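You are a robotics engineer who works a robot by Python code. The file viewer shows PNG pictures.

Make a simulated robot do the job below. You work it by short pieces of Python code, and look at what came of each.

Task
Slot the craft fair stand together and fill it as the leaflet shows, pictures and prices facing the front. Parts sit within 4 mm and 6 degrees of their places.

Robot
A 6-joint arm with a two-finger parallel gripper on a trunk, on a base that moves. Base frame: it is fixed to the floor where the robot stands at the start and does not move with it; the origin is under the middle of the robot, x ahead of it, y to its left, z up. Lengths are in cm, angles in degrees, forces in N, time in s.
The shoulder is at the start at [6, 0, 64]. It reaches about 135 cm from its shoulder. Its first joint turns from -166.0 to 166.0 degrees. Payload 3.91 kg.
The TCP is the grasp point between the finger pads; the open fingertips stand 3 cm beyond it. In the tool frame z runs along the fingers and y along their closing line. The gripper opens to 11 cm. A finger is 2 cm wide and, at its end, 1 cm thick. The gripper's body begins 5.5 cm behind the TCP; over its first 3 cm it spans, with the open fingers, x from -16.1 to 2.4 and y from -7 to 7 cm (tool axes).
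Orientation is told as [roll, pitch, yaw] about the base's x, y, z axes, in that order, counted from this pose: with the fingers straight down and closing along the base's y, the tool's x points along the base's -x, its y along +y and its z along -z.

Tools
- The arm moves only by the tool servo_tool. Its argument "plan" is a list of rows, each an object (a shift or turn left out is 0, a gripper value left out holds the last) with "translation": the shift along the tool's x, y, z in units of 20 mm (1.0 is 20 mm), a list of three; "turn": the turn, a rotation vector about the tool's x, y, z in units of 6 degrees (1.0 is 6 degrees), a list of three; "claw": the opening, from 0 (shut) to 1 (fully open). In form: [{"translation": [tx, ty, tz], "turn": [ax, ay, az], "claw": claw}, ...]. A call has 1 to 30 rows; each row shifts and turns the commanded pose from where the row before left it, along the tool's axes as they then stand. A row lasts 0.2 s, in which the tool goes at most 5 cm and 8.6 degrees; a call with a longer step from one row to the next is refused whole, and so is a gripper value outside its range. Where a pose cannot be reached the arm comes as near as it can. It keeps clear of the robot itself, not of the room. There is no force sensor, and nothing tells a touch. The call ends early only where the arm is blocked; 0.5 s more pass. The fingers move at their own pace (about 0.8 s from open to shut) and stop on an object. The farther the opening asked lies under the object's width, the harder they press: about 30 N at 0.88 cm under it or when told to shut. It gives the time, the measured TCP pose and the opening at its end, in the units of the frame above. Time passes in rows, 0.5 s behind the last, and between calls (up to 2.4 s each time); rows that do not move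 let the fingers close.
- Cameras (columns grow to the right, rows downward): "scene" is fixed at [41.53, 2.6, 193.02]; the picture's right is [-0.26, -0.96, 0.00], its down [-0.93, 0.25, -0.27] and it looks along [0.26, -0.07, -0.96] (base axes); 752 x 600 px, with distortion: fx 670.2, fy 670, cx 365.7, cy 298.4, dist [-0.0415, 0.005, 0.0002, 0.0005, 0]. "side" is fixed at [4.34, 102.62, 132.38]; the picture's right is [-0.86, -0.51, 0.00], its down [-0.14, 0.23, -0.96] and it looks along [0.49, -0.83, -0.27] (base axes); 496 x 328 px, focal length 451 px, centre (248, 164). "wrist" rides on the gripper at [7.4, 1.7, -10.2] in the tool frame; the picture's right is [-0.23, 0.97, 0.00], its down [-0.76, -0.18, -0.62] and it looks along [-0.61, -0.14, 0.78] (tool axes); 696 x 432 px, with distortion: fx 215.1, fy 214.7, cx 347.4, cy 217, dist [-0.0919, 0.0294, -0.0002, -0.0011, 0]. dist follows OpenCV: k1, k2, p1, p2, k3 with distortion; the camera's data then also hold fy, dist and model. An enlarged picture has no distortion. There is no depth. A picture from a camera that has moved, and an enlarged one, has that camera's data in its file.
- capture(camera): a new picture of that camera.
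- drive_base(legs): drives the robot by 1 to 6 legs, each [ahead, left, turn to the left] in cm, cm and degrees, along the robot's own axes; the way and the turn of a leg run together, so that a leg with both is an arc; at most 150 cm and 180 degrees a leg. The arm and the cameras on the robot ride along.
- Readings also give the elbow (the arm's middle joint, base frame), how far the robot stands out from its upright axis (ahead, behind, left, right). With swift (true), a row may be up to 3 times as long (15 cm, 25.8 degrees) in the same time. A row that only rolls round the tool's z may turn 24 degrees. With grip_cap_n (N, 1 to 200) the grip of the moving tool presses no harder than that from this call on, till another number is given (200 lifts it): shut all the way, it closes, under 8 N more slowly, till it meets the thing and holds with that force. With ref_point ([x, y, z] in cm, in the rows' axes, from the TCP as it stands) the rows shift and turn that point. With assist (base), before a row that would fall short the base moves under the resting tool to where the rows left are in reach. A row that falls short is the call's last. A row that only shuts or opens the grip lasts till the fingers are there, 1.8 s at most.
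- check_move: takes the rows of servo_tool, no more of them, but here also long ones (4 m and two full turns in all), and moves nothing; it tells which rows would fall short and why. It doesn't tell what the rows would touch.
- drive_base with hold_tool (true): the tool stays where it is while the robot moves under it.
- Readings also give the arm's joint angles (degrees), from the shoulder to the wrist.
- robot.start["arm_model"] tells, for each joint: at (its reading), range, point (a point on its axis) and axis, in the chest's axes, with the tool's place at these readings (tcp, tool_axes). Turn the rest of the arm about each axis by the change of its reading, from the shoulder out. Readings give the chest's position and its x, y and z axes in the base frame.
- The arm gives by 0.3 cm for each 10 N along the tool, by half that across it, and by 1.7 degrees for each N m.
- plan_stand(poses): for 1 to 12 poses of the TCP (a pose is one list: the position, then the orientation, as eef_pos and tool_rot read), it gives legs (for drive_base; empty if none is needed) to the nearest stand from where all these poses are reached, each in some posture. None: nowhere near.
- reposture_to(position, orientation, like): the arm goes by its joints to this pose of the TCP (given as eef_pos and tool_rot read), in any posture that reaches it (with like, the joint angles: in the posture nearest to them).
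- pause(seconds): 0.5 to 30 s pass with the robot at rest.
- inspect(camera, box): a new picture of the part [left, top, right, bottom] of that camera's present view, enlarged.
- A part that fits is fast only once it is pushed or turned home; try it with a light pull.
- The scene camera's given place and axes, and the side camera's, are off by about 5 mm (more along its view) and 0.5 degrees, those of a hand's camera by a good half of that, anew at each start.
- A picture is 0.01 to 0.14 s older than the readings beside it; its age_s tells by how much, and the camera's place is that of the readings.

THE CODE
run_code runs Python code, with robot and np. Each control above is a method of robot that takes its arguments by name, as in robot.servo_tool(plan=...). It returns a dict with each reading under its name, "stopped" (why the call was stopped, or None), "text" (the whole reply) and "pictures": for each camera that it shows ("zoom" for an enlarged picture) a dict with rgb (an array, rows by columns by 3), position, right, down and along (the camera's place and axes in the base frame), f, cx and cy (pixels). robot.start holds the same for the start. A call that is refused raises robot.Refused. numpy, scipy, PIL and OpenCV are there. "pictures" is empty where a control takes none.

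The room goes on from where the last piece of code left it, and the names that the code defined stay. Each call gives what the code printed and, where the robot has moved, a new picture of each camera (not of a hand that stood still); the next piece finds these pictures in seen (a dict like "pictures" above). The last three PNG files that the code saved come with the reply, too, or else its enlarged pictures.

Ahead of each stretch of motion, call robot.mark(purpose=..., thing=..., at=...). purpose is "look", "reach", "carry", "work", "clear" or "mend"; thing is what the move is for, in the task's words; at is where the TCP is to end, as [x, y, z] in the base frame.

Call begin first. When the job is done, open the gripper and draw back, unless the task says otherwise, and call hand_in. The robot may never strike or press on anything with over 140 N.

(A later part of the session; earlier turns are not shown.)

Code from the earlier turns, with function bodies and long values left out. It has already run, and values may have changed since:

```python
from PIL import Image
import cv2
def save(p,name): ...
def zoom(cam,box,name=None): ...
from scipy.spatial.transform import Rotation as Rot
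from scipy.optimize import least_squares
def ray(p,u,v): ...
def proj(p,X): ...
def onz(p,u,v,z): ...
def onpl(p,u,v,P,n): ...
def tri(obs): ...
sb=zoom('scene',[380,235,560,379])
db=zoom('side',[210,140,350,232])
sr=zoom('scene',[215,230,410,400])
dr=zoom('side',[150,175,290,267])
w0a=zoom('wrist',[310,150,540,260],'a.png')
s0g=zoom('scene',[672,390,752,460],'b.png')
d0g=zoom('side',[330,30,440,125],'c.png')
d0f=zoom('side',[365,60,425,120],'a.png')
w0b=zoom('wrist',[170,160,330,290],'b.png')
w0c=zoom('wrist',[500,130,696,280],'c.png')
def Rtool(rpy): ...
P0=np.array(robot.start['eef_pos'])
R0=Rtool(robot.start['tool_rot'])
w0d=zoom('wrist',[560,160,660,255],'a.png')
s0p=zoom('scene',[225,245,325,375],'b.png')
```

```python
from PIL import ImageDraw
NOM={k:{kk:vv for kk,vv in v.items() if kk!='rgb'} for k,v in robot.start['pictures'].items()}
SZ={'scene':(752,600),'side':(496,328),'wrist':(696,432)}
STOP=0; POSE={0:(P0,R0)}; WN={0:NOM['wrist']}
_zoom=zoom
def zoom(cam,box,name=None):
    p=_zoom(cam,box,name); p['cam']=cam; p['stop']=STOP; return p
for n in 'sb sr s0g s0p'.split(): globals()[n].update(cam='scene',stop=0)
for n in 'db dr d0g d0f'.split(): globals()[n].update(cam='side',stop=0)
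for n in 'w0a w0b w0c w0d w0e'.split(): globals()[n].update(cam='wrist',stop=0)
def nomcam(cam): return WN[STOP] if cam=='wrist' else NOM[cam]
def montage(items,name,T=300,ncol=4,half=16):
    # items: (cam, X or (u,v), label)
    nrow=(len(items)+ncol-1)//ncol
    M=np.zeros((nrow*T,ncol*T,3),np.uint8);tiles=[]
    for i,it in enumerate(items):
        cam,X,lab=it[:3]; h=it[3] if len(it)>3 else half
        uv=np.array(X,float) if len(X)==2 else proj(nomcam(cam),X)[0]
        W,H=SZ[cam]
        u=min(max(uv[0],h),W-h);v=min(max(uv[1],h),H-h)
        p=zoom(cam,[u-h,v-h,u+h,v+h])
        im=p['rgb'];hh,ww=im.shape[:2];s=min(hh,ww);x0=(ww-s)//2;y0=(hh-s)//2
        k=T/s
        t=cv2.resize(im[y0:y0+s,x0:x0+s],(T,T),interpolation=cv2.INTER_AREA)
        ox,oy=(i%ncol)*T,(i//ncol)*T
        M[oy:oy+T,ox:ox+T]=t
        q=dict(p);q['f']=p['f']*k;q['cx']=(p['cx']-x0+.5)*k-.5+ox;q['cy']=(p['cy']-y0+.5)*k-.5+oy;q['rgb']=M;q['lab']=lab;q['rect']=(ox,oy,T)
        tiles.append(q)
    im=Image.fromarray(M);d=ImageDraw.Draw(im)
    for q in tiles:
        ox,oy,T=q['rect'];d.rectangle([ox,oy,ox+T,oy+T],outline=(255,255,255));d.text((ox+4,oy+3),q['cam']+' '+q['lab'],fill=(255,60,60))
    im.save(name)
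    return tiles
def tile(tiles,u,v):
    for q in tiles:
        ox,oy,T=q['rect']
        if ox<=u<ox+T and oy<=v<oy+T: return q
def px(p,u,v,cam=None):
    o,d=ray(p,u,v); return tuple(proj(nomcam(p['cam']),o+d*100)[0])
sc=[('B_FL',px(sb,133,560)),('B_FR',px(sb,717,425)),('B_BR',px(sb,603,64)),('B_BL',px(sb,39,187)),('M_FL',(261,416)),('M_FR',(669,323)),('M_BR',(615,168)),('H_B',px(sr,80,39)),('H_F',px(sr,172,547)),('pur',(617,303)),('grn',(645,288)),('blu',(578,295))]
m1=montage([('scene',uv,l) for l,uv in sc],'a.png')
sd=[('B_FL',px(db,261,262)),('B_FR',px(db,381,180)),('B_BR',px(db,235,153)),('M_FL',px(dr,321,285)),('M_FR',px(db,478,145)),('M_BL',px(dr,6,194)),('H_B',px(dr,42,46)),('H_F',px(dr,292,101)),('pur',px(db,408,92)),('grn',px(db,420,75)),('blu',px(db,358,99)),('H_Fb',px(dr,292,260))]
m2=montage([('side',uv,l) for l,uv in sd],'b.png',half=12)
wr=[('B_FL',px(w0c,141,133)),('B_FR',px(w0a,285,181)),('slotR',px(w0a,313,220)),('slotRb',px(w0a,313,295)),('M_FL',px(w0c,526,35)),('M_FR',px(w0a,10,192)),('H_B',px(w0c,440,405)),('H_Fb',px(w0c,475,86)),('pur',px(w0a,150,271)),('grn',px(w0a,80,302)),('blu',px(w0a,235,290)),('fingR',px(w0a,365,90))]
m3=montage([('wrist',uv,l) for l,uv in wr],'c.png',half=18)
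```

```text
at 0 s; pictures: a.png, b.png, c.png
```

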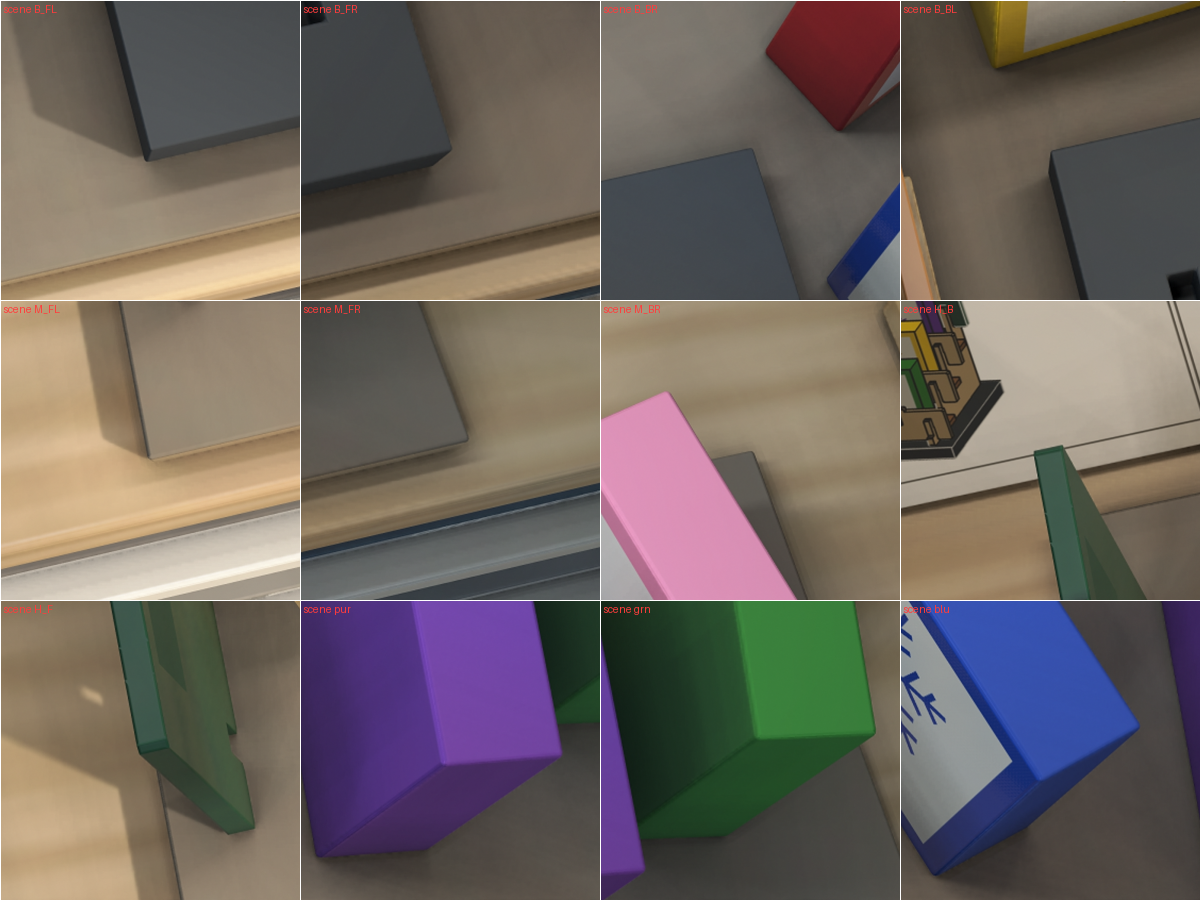

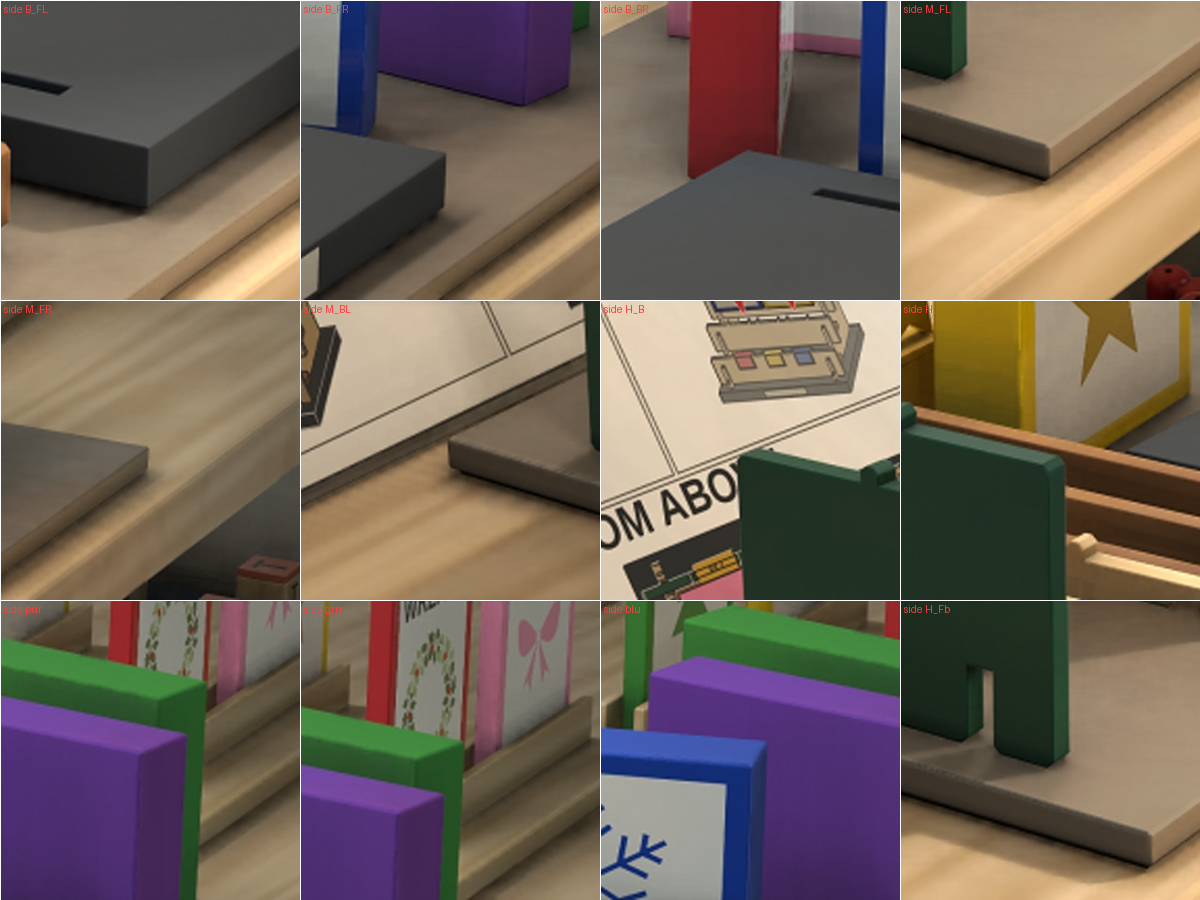

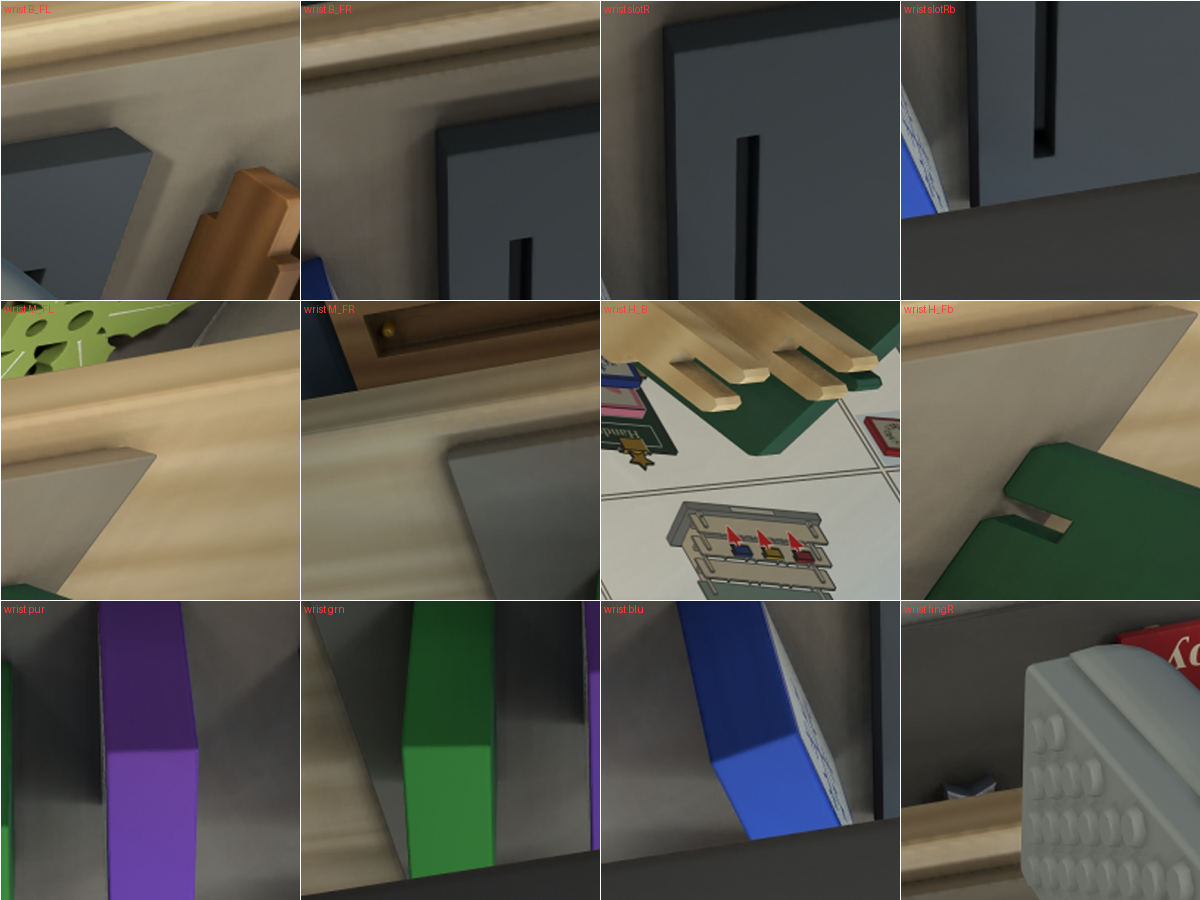

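```python
OBS=[]  # (name,pic,u,v,sigma_px)
def add(src,lst,s=1.5):
    for n,u,v in lst:
        p=tile(src,u,v) if isinstance(src,list) else src
        OBS.append((n,p,u,v,s))
add(m1,[('B_FL',151,151),('B_FR',451,149),('B_BR',752,149),('B_BL',1052,151),('M_FL',150,456),('M_FR',468,440),('M_BR',753,452),('purFL',443,765),('purFR',562,756),('purFLb',317,856),('grnFL',757,738),('grnFR',875,734),('bluFL',1039,781),('bluFR',1139,727),('bluFLb',935,875)],2)
add(m2,[('B_FL',148,149),('B_FR',446,153),('B_BR',748,151),('M_FL',1050,149),('M_FR',148,449),('M_BL',449,438),('purFL',138,756),('purFR',187,736),('purFLb',524,105),('grnFL',415,760),('grnFR',463,741),('bluFL',751,768),('bluFR',767,742)],2)
add(m3,[('B_FL',152,152),('B_FR',447,155),('SRf-',737,137),('SRf+',760,135),('SRb-',1034,158),('SRb+',1055,156),('M_FL',157,455),('M_FR',448,460),('purFR',107,751),('purFL',198,748),('grnFR',402,746),('grnFL',491,745),('bluFR',711,763),('bluFL',796,731)],2)
add(sb,[('SRb+',570,151),('SRb-',584,148),('SRf+',634,358),('SRf-',649,355),('SLb+',103,255),('SLb-',119,252),('SLf+',157,467),('SLf-',173,463)],1.2)
# finger observations: (pic,u,v,sx,sy,outer,opening)
FOBS=[(w0a,357,57,1,1,0,11.02),(w0a,355,135,-1,1,0,11.02),(w0b,418,85,1,-1,0,11.02),(w0b,454,153,-1,-1,0,11.02),
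(d0f,220,303,1,1,1,11.02),(d0f,183,301,-1,1,1,11.02),(d0f,269,276,1,-1,0,11.02),(d0f,235,274,-1,-1,0,11.02),(s0g,178,497,1,1,1,11.02),(s0g,124,355,-1,1,1,11.02)]
LEVEL={'base':['B_FL','B_FR','B_BR','B_BL','SRf-','SRf+','SRb-','SRb+','SLb+','SLb-','SLf+','SLf-'],'mat':['M_FL','M_FR','M_BR','M_BL','purFLb','bluFLb'],'box':['purFL','purFR','grnFL','grnFR','bluFL','bluFR']}
CAL={'scene':np.zeros(6),'side':np.zeros(6),'wrist':np.zeros(6),'fing':np.zeros(4),'stop':{}}
def axes(p): return np.stack([p['right'],p['down'],p['along']],1)
def cor(p,C=None):
    C=C or CAL
    d=C[p['cam']];A=axes(p);t=np.array(p['position'],float)+A@d[:3];A=A@Rot.from_rotvec(np.radians(d[3:])).as_matrix()
    if p['cam']=='wrist' and p['stop'] in C['stop']:
        e=C['stop'][p['stop']];P=POSE[p['stop']][0];Q=Rot.from_rotvec(np.radians(e[3:])).as_matrix()
        t=P+Q@(t-P)+e[:3];A=Q@A
    q=dict(p);q.update(position=t,right=A[:,0],down=A[:,1],along=A[:,2]);return q
PTS={}
def bundle(verbose=True,sp=0.04,sr_=0.08):
    names=sorted(set(o[0] for o in OBS));stops=sorted(set(o[1]['stop'] for o in OBS if o[1]['cam']=='wrist')|set(o[0]['stop'] for o in FOBS))
    for n in names:
        if n not in PTS:
            ob=[(cor(o[1]),o[2],o[3]) for o in OBS if o[0]==n]
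            PTS[n]=tri(ob)[0] if len(ob)>1 else onz(*ob[0],82.)
    x0=np.concatenate([CAL['scene'],CAL['side'],CAL['wrist'],CAL['fing']]+[CAL['stop'].get(s,np.zeros(6)) for s in stops]+[PTS[n] for n in names])
    def unp(x):
        C={'scene':x[:6],'side':x[6:12],'wrist':x[12:18],'fing':x[18:22],'stop':{s:x[22+6*i:28+6*i] for i,s in enumerate(stops)}}
        k=22+6*len(stops);return C,{n:x[k+3*i:k+3*i+3] for i,n in enumerate(names)}
    def res(x,det=False):
        C,X=unp(x);r=[];cache={}
        def cc(p):
            if id(p) not in cache: cache[id(p)]=cor(p,C)
            return cache[id(p)]
        for n,p,u,v,s in OBS: r.append((proj(cc(p),X[n])[0]-(u,v))/s)
        f=C['fing']
        for p,u,v,sx,sy,out,op in FOBS:
            P,R=POSE[p['stop']];Y=R@np.array([sx*(1+f[0]),sy*(op/2+f[1]+out*(1+f[2])),3+f[3]])
            if p['cam']=='wrist': q=cor(p,{'wrist':C['wrist'],'stop':{}});Y=P+Y
            else:
                q=cc(p);e=C['stop'][p['stop']];Y=P+e[:3]+Rot.from_rotvec(np.radians(e[3:])).as_matrix()@Y
            r.append((proj(q,Y)[0]-(u,v))/max(2,p['f']*0.04/np.linalg.norm(Y-q['position'])))
        if det: return r
        for g,l in LEVEL.items():
            z=np.array([X[n][2] for n in l if n in X]);r.append((z-z.mean())/0.02)
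        r+= [C['scene']/[.4,.4,.8,.4,.4,.4],C['side']/[.4,.4,.8,.4,.4,.4],C['wrist']/[.25,.25,.4,.25,.25,.25],f/[.05,.1,.1,.25]]
        for s in stops: r.append(C['stop'][s]/([sp]*3+[sr_]*3))
        for fn in EXTRA: r.append(np.atleast_1d(fn(X)))
        return np.concatenate(r)
    s=least_squares(res,x0,loss='soft_l1',f_scale=2)
    C,X=unp(s.x);CAL.update(C);PTS.update(X)
    sd=np.sqrt(np.diag(np.linalg.inv(s.jac.T@s.jac)));SC,SX=unp(sd)
    if verbose:
        print('cost',s.cost,'n',len(s.fun)-len(s.x))
        for k in ('scene','side','wrist','fing'): print(k,CAL[k],'+-',SC[k])
        for k in stops: print('stop',k,CAL['stop'][k])
        r=res(s.x,True)
        for o,e in zip(OBS+[('F',)+f for f in FOBS],r):
            if np.abs(e).max()>2: print('  big',o[0],o[1]['cam'],o[1]['stop'],o[2],o[3],e)
    return SX
EXTRA=[]
SX=bundle()
for n in sorted(PTS): print(n,PTS[n],SX[n])
```

```text
cost 15.974460814243779 n 72
scene [-0.047  0.325  0.567  0.235 -0.01  -0.27 ] +- [0.301 0.284 0.401 0.184 0.162 0.132]
side [-0.053 -0.021 -0.223  0.029  0.439  0.069] +- [0.322 0.26  0.666 0.107 0.127 0.146]
wrist [-0.111  0.264  0.373  0.252  0.106 -0.324] +- [0.051 0.124 0.183 0.162 0.159 0.121]
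fing [-0.005  0.091 -0.076 -0.026] +- [0.019 0.048 0.086 0.188]
stop 0 [ 0.002 -0.002  0.002  0.02   0.035  0.001]
B_BL [ 73.688 -10.25   82.634] [0.201 0.192 0.264]
B_BR [ 72.838 -34.601  82.635] [0.192 0.14  0.265]
B_FL [57.742 -9.705 82.633] [0.144 0.171 0.263]
B_FR [ 56.939 -34.049  82.633] [0.13  0.109 0.263]
M_BL [86.785 15.196 80.86 ] [0.361 0.347 0.271]
M_BR [ 84.331 -56.614  80.86 ] [0.255 0.192 0.271]
M_FL [56.838 16.33  80.86 ] [0.178 0.272 0.27 ]
M_FR [ 54.404 -55.572  80.855] [0.136 0.14  0.271]
SLb+ [ 70.22  -11.981  82.634] [0.188 0.183 0.264]
SLb- [ 70.174 -12.653  82.634] [0.188 0.181 0.264]
SLf+ [ 61.113 -11.655  82.634] [0.159 0.173 0.264]
SLf- [ 61.105 -12.324  82.634] [0.158 0.171 0.264]
SRb+ [ 69.554 -31.965  82.635] [0.179 0.134 0.264]
SRb- [ 69.526 -32.604  82.632] [0.179 0.133 0.264]
SRf+ [ 60.454 -31.668  82.635] [0.145 0.118 0.264]
SRf- [ 60.407 -32.32   82.632] [0.145 0.117 0.264]
bluFL [ 61.004 -37.887  88.771] [0.135 0.103 0.248]
bluFLb [ 61.023 -37.958  80.86 ] [0.155 0.129 0.271]
bluFR [ 61.589 -40.358  88.78 ] [0.139 0.103 0.248]
grnFL [ 60.096 -49.607  88.773] [0.137 0.11  0.248]
grnFR [ 59.541 -52.091  88.779] [0.137 0.114 0.248]
purFL [ 58.429 -43.757  88.769] [0.128 0.1   0.248]
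purFLb [ 58.43  -43.821  80.867] [0.144 0.13  0.271]
purFR [ 57.952 -46.256  88.775] [0.128 0.101 0.248]
at 0 s; pictures: none, as the robot has not moved
```

```python
def T(*obs):
    return tri([(cor(p if not isinstance(p,list) else tile(p,u,v)),u,v) for p,u,v in obs])
def frame():
    global SO,SA,SYAW
    SO=np.mean([PTS[n] for n in ['SLb+','SLb-','SLf+','SLf-','SRb+','SRb-','SRf+','SRf-']],0)
    v=PTS['B_BL']+PTS['B_FL']-PTS['B_BR']-PTS['B_FR'];SYAW=-np.degrees(np.arctan2(v[0],v[1]))
    SA=Rot.from_euler('z',SYAW,degrees=True).as_matrix()
frame();print(SO,SYAW)
def toS(X): return (np.array(X)-SO)@SA
def frS(X): return SO+np.array(X,float)@SA.T
for a,b in [((436,506),(370,151)),((428,471),(352,172)),((403,377),(381,254)),((396,342),(365,274)),((369,243),(395,354)),((363,211),(379,373)),
 ((364,520),(430,141)),((356,486),(413,162)),((331,393),(445,246)),((323,358),(428,266)),((296,261),(458,349)),((289,228),(441,368))]:
    X,e=T((s0p,*a),(w0d,*b));print(toS(X),e)
def rectify(p,O,eu,ev,ur,vr,sc=50,grid=True,name=None,step=1):
    # picture of plane O+u*eu+v*ev ; u to right, v up
    q=cor(p);us=np.arange(ur[0],ur[1],1/sc);vs=np.arange(vr[1],vr[0],-1/sc)
    U,V=np.meshgrid(us,vs);X=np.array(O)+U[...,None]*np.array(eu)+V[...,None]*np.array(ev)
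    uv=proj(q,X.reshape(-1,3)).reshape(U.shape+(2,)).astype(np.float32)
    im=cv2.remap(p['rgb'],uv[...,0],uv[...,1],cv2.INTER_CUBIC)
    if grid:
        ov=im.copy()
        for u in np.arange(np.ceil(ur[0]/step)*step,ur[1],step):
            x=int(round((u-ur[0])*sc));cv2.line(ov,(x,0),(x,im.shape[0]),(0,255,255),1)
        for v in np.arange(np.ceil(vr[0]/step)*step,vr[1],step):
            y=int(round((vr[1]-v)*sc));cv2.line(ov,(0,y),(im.shape[1],y),(0,255,255),1)
        im=cv2.addWeighted(im,.72,ov,.28,0)
        for u in np.arange(np.ceil(ur[0]/step)*step,ur[1],step):
            cv2.putText(im,'%g'%round(u,2),(int((u-ur[0])*sc)+2,12),0,.4,(255,40,40),1)
        for v in np.arange(np.ceil(vr[0]/step)*step,vr[1],step):
            cv2.putText(im,'%g'%round(v,2),(2,int((vr[1]-v)*sc)-2),0,.4,(255,40,40),1)
    if name: save(im,name)
    return im
# leaflet from above
la=zoom('scene',[245,177,325,241])
src=np.float32([(72,228),(632,110),(691,403),(154,518)]);sc_=48
dst=np.float32([(0,0),(24.4,0),(24.4,16),(0,16)])*sc_+sc_*np.float32([.8,1])
im=cv2.warpPerspective(la['rgb'],cv2.getPerspectiveTransform(src,dst),(26*sc_,18*sc_),flags=cv2.INTER_CUBIC)
ov=im.copy()
for i in range(27): cv2.line(ov,(i*sc_,0),(i*sc_,2000),(0,255,255),1);cv2.line(ov,(0,i*sc_),(2000,i*sc_),(0,255,255),1)
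im=cv2.addWeighted(im,.8,ov,.2,0)
for i in range(27): cv2.putText(im,str(13-i),(i*sc_+2,12),0,.4,(255,40,40),1);cv2.putText(im,str(9-i),(2,i*sc_-2),0,.4,(255,40,40),1)
save(im,'a.png')
w0f=zoom('wrist',[570,185,650,280],'b.png')
```

```text
[ 65.319 -22.146  82.634] -1.945536412041667
[-1.561 31.465  2.808] [0.01, 0.01]
[-0.246 31.511  2.684] [0.02, 0.02]
[ 2.523 31.504  5.695] [0.02, 0.02]
[ 3.798 31.507  5.697] [0.03, 0.03]
[ 6.562 31.576  8.593] [0.11, 0.11]
[ 7.753 31.533  8.654] [0.06, 0.06]
[-1.504 34.064  2.698] [0.06, 0.06]
[-0.239 34.123  2.632] [0.07, 0.07]
[ 2.478 34.047  5.785] [0.04, 0.04]
[ 3.764 34.096  5.758] [0.05, 0.05]
[ 6.497 34.079  8.739] [0.05, 0.05]
[ 7.723 34.079  8.773] [0.02, 0.02]
at 0 s; pictures: a.png, b.png
```

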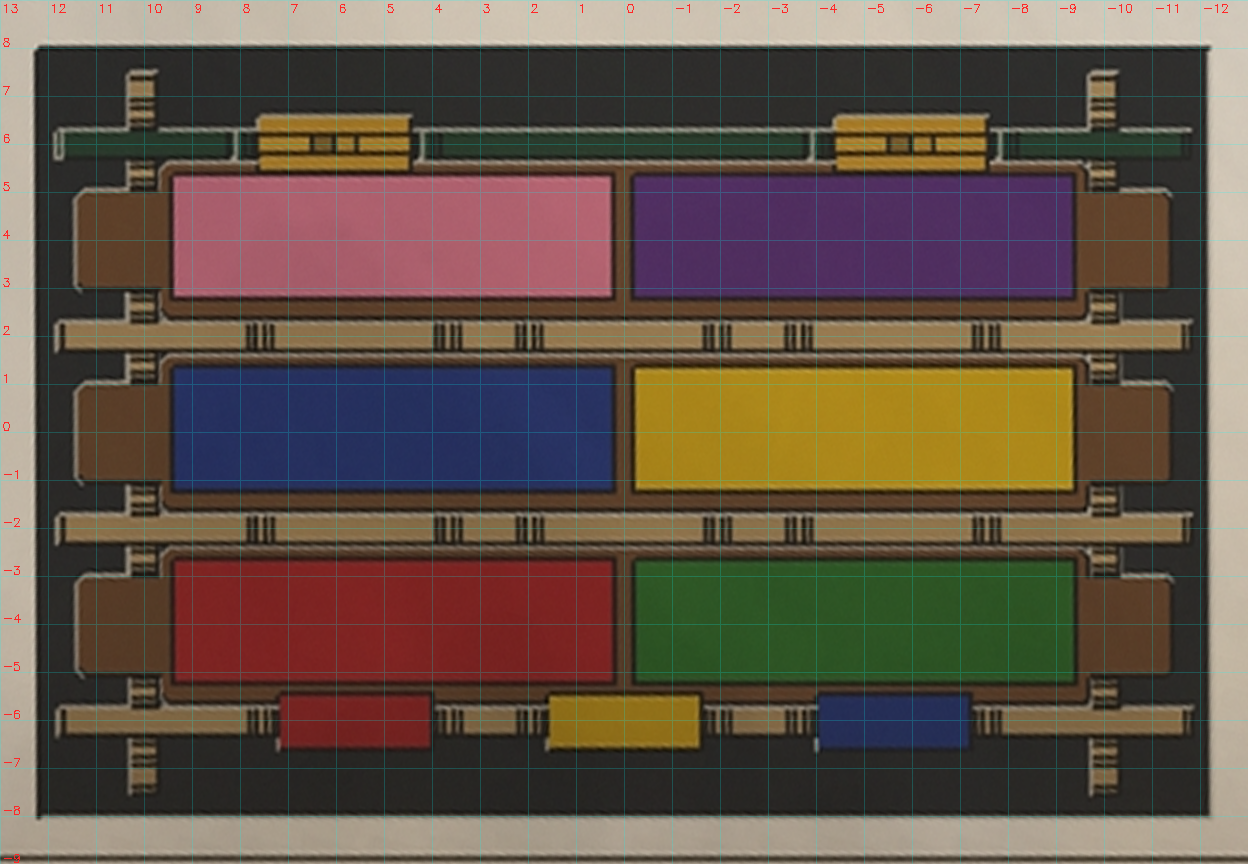

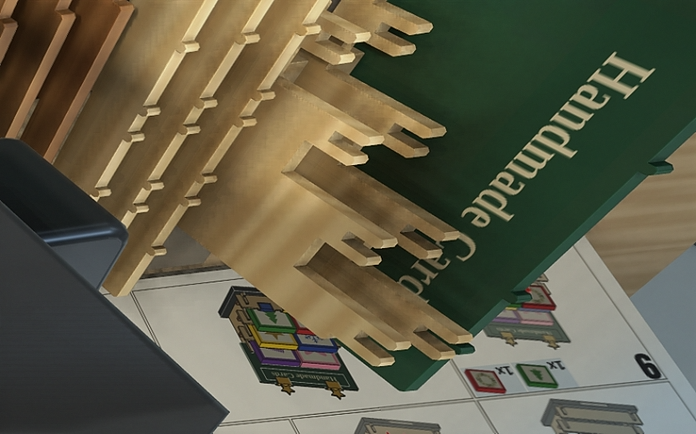

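```python
ex,ey,ez=SA.T
a=rectify(w0f,frS([0,31.2,0]),ex,ez,(-4,15),(-3,13),sc=55,name='a.png')
w0g=zoom('wrist',[510,160,620,270])
b=rectify(w0g,frS([0,31.5-3*2.6-.3,0]),ex,ez,(-8,18),(-3,5),sc=48)
c=rectify(w0g,frS([0,31.5-6*2.6-.3,0]),ex,ez,(-8,18),(-3,5),sc=48)
save(np.vstack([b,c]),'b.png')
a=rectify(dr,frS([0,31.5+2*2.6+.3,0]),-ex,ez,(-18,8),(-3,13),sc=48,name='c.png')
```

```text
at 0 s; pictures: a.png, b.png, c.png
```

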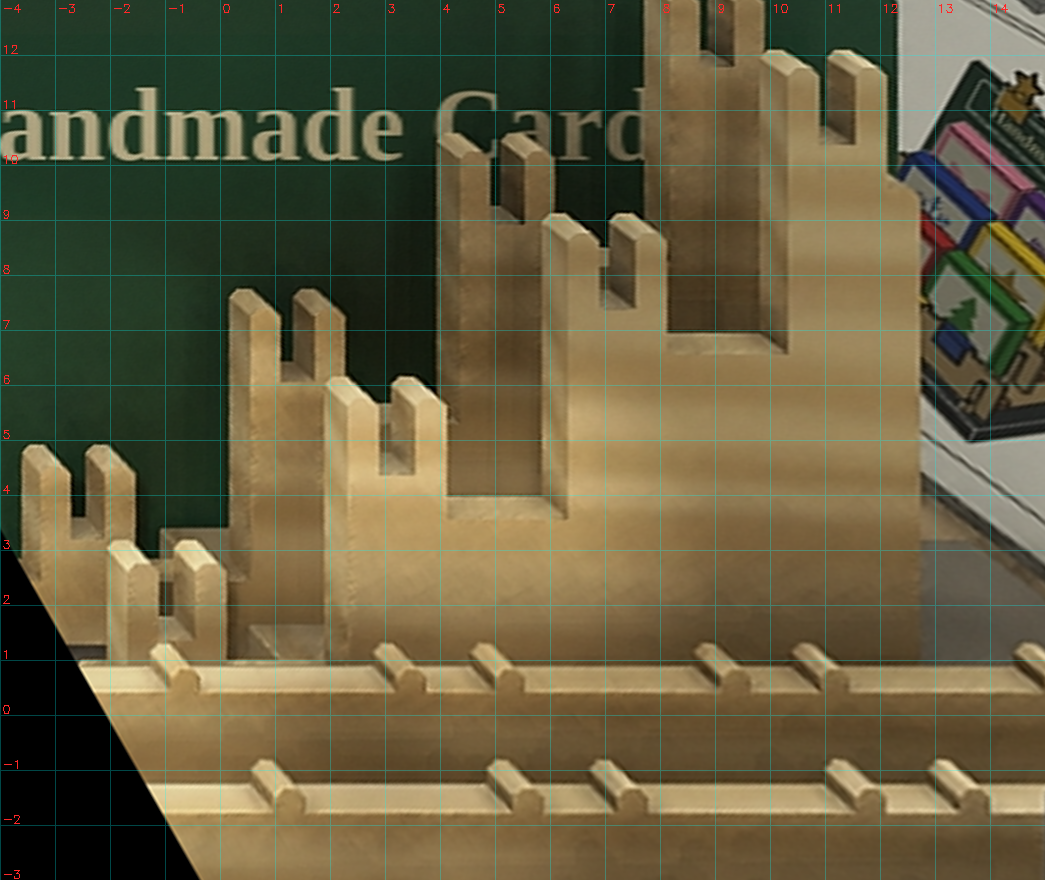

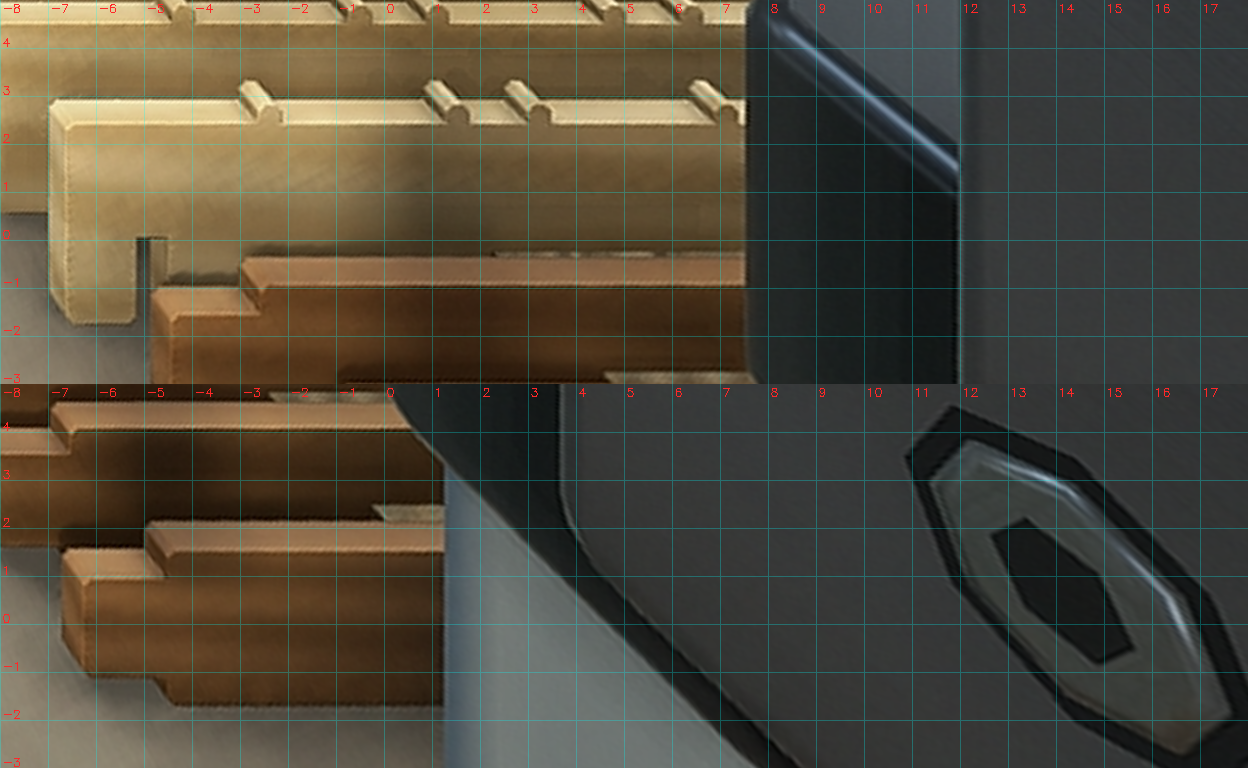

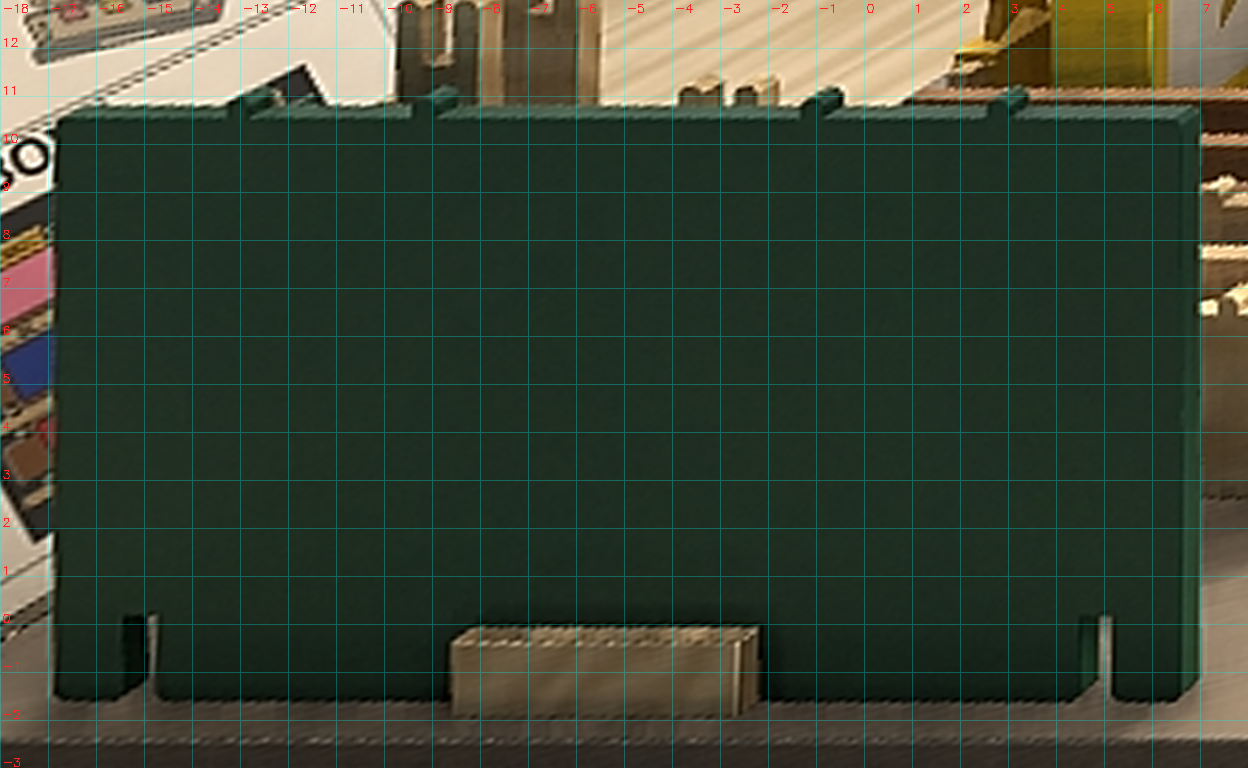

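```python
wf=zoom('wrist',[415,135,595,290])
a=rectify(wf,P0+R0@[1,0,0],R0[:,1],R0[:,2],(3,10),(-7,4),sc=60)
wf2=zoom('wrist',[130,170,310,340])
b=rectify(wf2,P0+R0@[1,0,0],R0[:,1],R0[:,2],(-10,-3),(-7,4),sc=60)
save(np.hstack([b,a]),'a.png')
rectify(d0g,P0,-R0[:,0]*-1,-R0[:,2],(-20,12),(-4,22),sc=32,name='b.png',step=2)
st=zoom('scene',[330,330,610,420]);dt=zoom('side',[215,180,345,290])
a=rectify(st,frS([0,0,-2.4]),-ey,ex,(-20,15),(-16,-6),sc=35)
b=rectify(dt,frS([0,0,-2.4]),-ey,ex,(-20,15),(-16,-6),sc=35)
save(np.vstack([a,b]),'c.png')
```

```text
at 0 s; pictures: a.png, b.png, c.png
```

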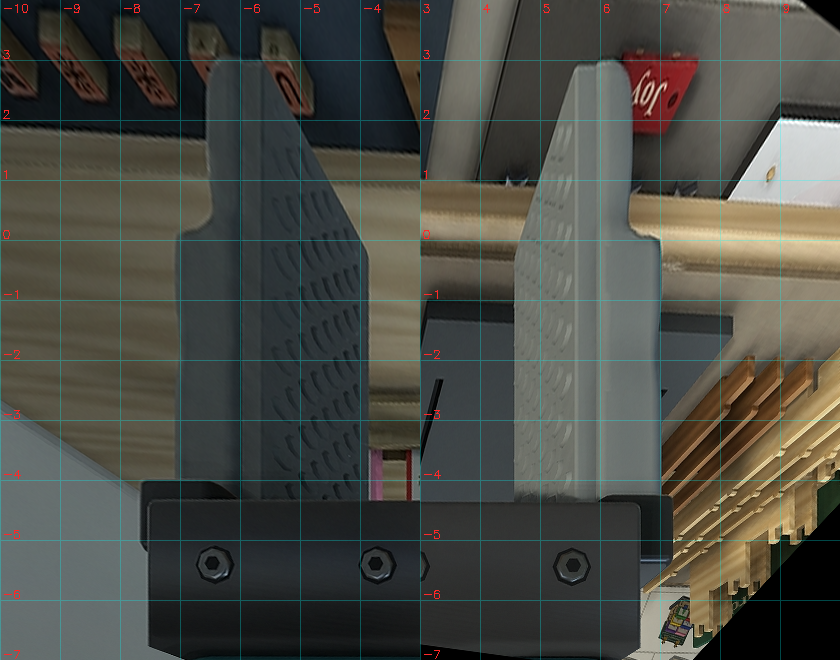

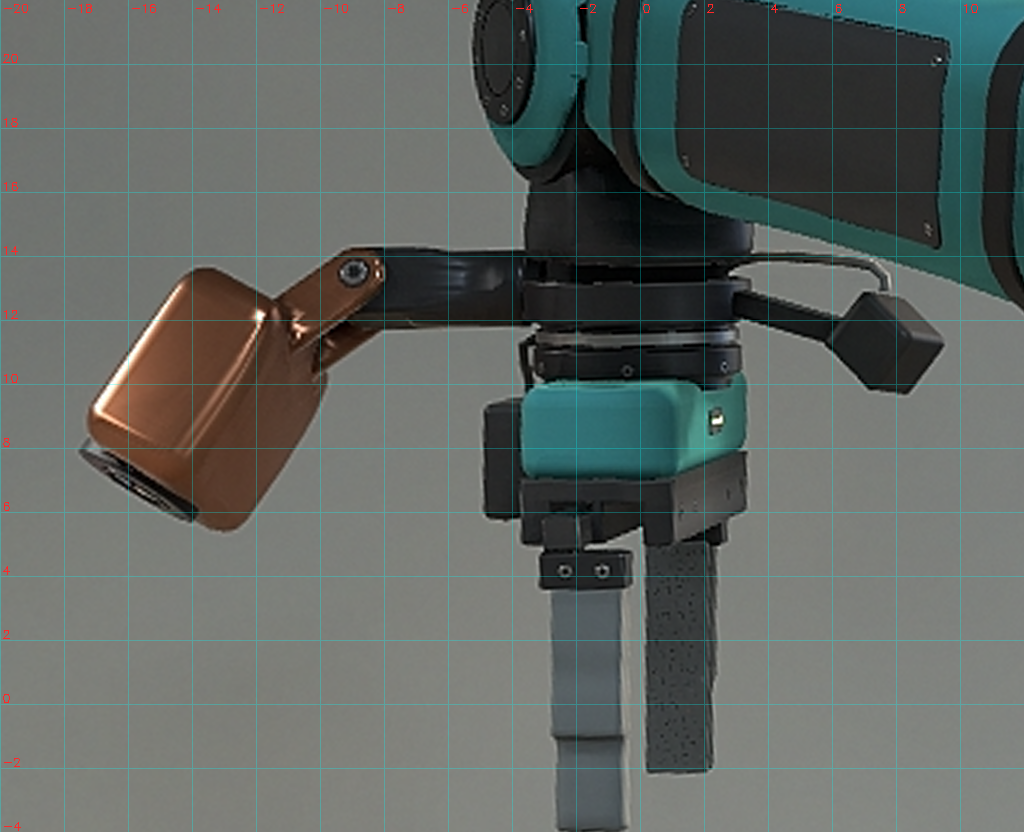

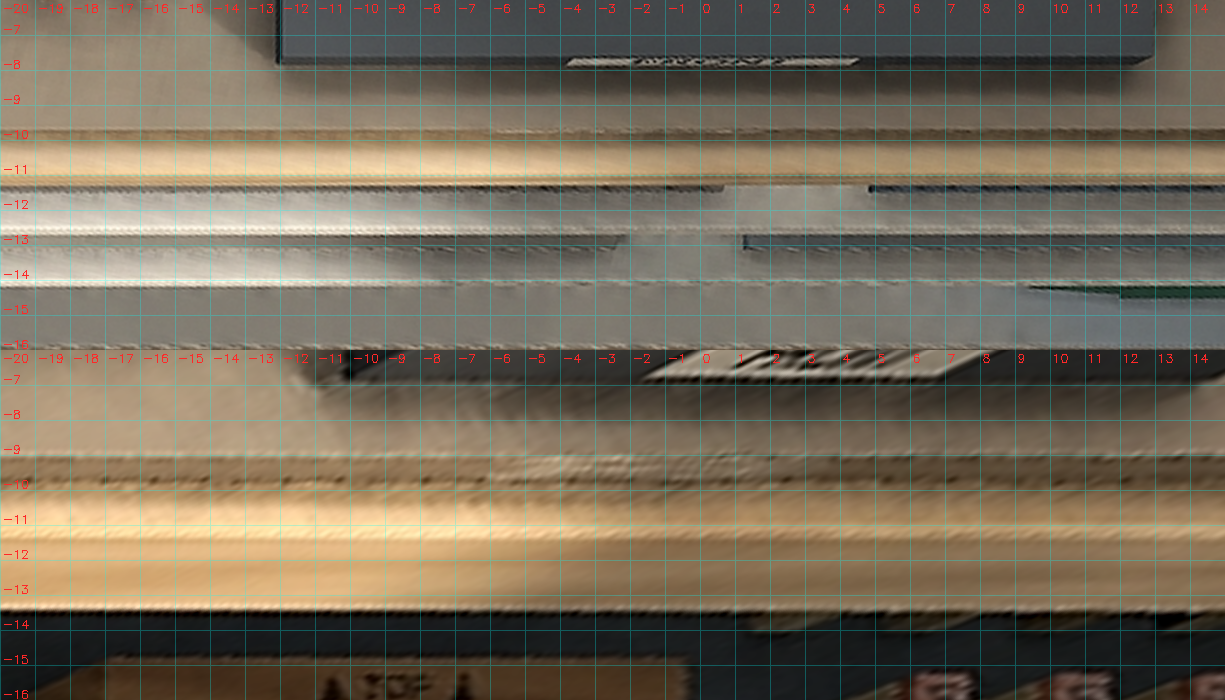

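```python
from scipy.spatial.transform import Slerp
CMD=[P0.copy(),Rtool([0,0,0.1])];CLAW=[1.0];LAST={}
def RS(yaw=0,pitch=0,roll=0):
    # tool orientation in stand frame: first yaw about z, then roll about stand x, pitch about stand y
    return SA@Rot.from_euler('y',pitch,degrees=True).as_matrix()@Rot.from_euler('x',roll,degrees=True).as_matrix()@Rot.from_euler('z',yaw,degrees=True).as_matrix()@np.diag([-1.,1,-1])
def rpy(R): return Rot.from_matrix(R@np.diag([-1.,1,-1])).as_euler('xyz',degrees=True)
def W(P,R=None,v=4.,g=None,b=3.): return dict(P=np.array(P,float),R=R,v=v,g=g,b=b)
def plan(wps,acc=1.3,wmax=7.5):
    Ps=[CMD[0]];Rs=[CMD[1]];G=[CLAW[0]];V=[];B=[0]
    for w in wps:
        Ps.append(w['P']);Rs.append(Rs[-1] if w['R'] is None else w['R']);G.append(G[-1] if w['g'] is None else w['g']/11.);V.append(w['v']);B.append(w['b'])
    n=len(wps);sl=Slerp(np.arange(n+1),Rot.from_matrix(np.array(Rs)));Ps=np.array(Ps)
    L=np.linalg.norm(np.diff(Ps,axis=0),axis=1)+1e-9
    ts=np.linspace(0,n,n*200+1);P=np.stack([np.interp(ts,np.arange(n+1),Ps[:,k]) for k in range(3)],1)
    for i in range(1,n):
        d=min(B[i],L[i-1]*.5,L[i]*.5)
        if d<=1e-6: continue
        t0,t1=i-d/L[i-1],i+d/L[i];A=Ps[i]+(Ps[i-1]-Ps[i])*d/L[i-1];C=Ps[i]+(Ps[i+1]-Ps[i])*d/L[i]
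        m=(ts>t0)&(ts<t1);s=np.interp(ts[m],[t0,i,t1],[0,.5,1])[:,None];P[m]=(1-s)**2*A+2*s*(1-s)*Ps[i]+s*s*C
    R=sl(ts);dp=np.linalg.norm(np.diff(P,axis=0),axis=1);da=np.degrees((R[:-1].inv()*R[1:]).magnitude())
    ds=np.maximum(np.maximum(dp,da*4./wmax),1e-7);vm=np.array([V[min(int(t),n-1)] for t in ts[:-1]+1e-9])
    v=np.minimum(np.r_[vm,vm[-1]],np.r_[vm[0],vm]);v[0]=min(v[0],.5);v[-1]=min(v[-1],.3)
    for i in range(len(ds)): v[i+1]=min(v[i+1],np.sqrt(v[i]**2+2*acc*ds[i]))
    for i in range(len(ds)-1,-1,-1): v[i]=min(v[i],np.sqrt(v[i+1]**2+2*acc*.8*ds[i]))
    tt=np.r_[0,np.cumsum(2*ds/(v[1:]+v[:-1]))];N=max(1,int(np.ceil(tt[-1]-1e-6)))
    tk=np.interp(np.linspace(0,tt[-1],N+1),tt,ts)
    Pk=np.stack([np.interp(tk,ts,P[:,k]) for k in range(3)],1);Rk=sl(np.clip(tk,0,n)).as_matrix();Gk=np.interp(tk,np.arange(n+1),G)
    rows=[]
    for i in range(N):
        r={'translation':(Rk[i].T@(Pk[i+1]-Pk[i])/2).round(5).tolist(),'turn':(np.degrees(Rot.from_matrix(Rk[i].T@Rk[i+1]).as_rotvec())/6).round(5).tolist()}
        if abs(Gk[i+1]-Gk[i])>1e-6: r['claw']=float(np.clip(Gk[i+1],0,1))
        rows.append(r)
    return rows,Pk,Rk,Gk
def note_reading(r):
    global STOP,PM,RM
    LAST.clear();LAST.update(r);STOP+=1
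    PM=np.array(r['eef_pos'],float);RM=Rtool(r['tool_rot']);POSE[STOP]=(PM,RM)
    pics=r.get('pictures') or {}
    w=pics['wrist'] if 'wrist' in pics else robot.capture(camera='wrist')['pictures']['wrist']
    WN[STOP]={k:v for k,v in w.items() if k!='rgb'}
    e=np.degrees(Rot.from_matrix(RM@CMD[1].T).as_rotvec())@SA
    print('stop',STOP,'t',r['time_s'],'S',toS(PM),'meas-cmd',(PM-CMD[0])@SA,'rot',e,'grip',r['grip_width'],'stopped',r['stopped'])
def go(wps,check=False,acc=1.3,**kw):
    rows,Pk,Rk,Gk=plan(wps,acc=acc)
    if check:
        print(len(rows),'rows');print(robot.check_move(plan=rows[:30])['text']);return
    k=0
    nch=int(np.ceil(len(rows)/30));sz=int(np.ceil(len(rows)/nch))
    while k<len(rows):
        r=robot.servo_tool(plan=rows[k:k+sz],**kw);k=min(k+sz,len(rows))
        CMD[0]=Pk[k];CMD[1]=Rk[k];CLAW[0]=Gk[k]
        if r['stopped']: print(r['text']);break
    note_reading(r);return r
def grip(w,**kw):
    r=robot.servo_tool(plan=[{'claw':w/11.}],**kw);CLAW[0]=w/11.;note_reading(r);return r
def mark(p,t,S): robot.mark(purpose=p,thing=t,at=[round(float(x),2) for x in frS(S)])
go([W(frS([-3,4,22]),RS(),g=1.4)],check=True)
mark('reach','side panel',[7.15,31.5,8.6])
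r=go([W(frS([-3,4,22]),RS(),g=1.4)]);print(r['text'])
```

```text
13 rows
every row is in reach
stop 1 t 4.0 S [-3.096  4.274 22.126] meas-cmd [-0.096  0.274  0.126] rot [-0.1    0.1    0.046] grip 1.38 stopped None
time_s: 4.0
eef_pos: [62.37, -17.77, 104.76]
tool_rot: [-0.1, 0.1, -1.9]
grip_width: 1.38
joint angles: [17.6, -0.7, 0.0, 93.3, -0.1, 87.3, -15.7]
elbow: [9.47, -1.25, 123.36]
joints allow a turn about the tool's z of: [180.0, -150.0]
robot x, y, heading: [-0.11, -0.24, -0.1]
stands out: [78.8, 30.5, 30.5, 30.5]
chest position: [6.16, 0.08, 63.92]
chest axes: [[1.0, 0.0, -0.0028], [0.0, 1.0, 0.0006], [0.0028, -0.0006, 1.0]]
at 4 s; pictures: scene, wrist, side
```

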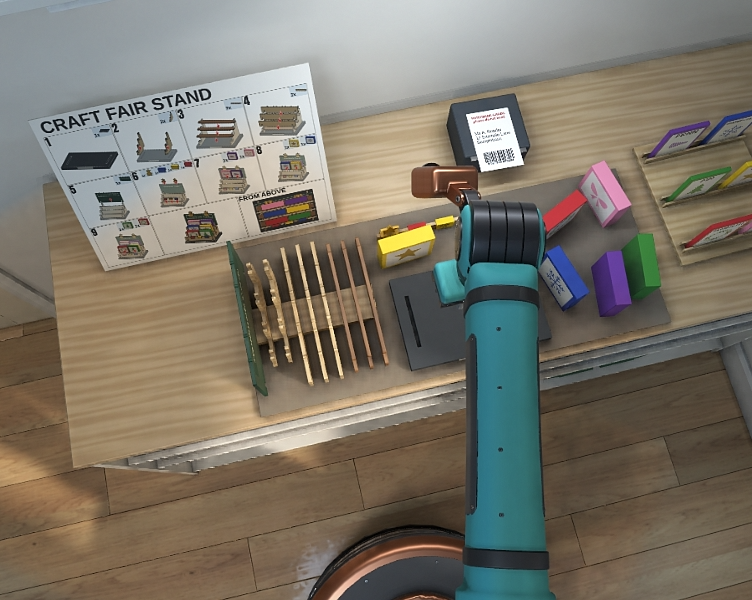

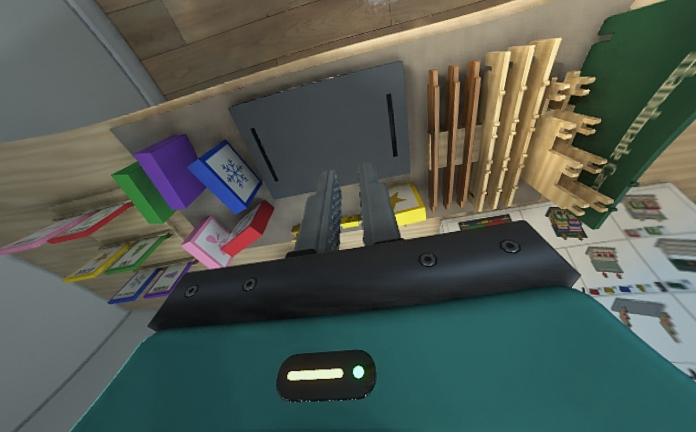

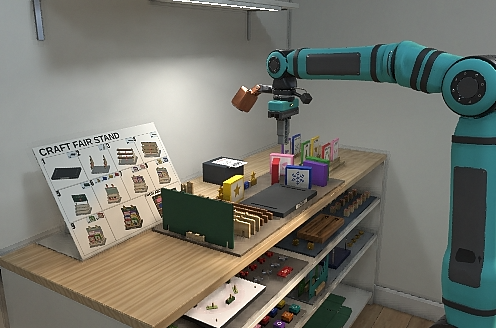

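```python
def mont(names,fn,cam='wrist',half=18,**kw):
    its=[]
    for n in names:
        X=PTS[n] if isinstance(n,str) else n[1]
        nm=n if isinstance(n,str) else n[0]
        c=dict(nomcam(cam),cam=cam,stop=STOP)
        its.append((cam,tuple(proj(cor(c),X)[0]) if len(X)==3 else X,nm))
    return montage(its,fn,half=half,**kw)
m4=mont(['B_FL','B_FR','B_BR','B_BL','SLf+','SLb+','SRf+','SRb+','M_FR','purFL','grnFL','bluFL'],'a.png')
w1f=zoom('wrist',[300,150,400,212],'b.png')
m5=mont([('fing',PM+RM@[0,0,2])],'c.png',cam='side',half=12,T=500,ncol=1)
```

```text
at 4 s; pictures: a.png, b.png, c.png
```

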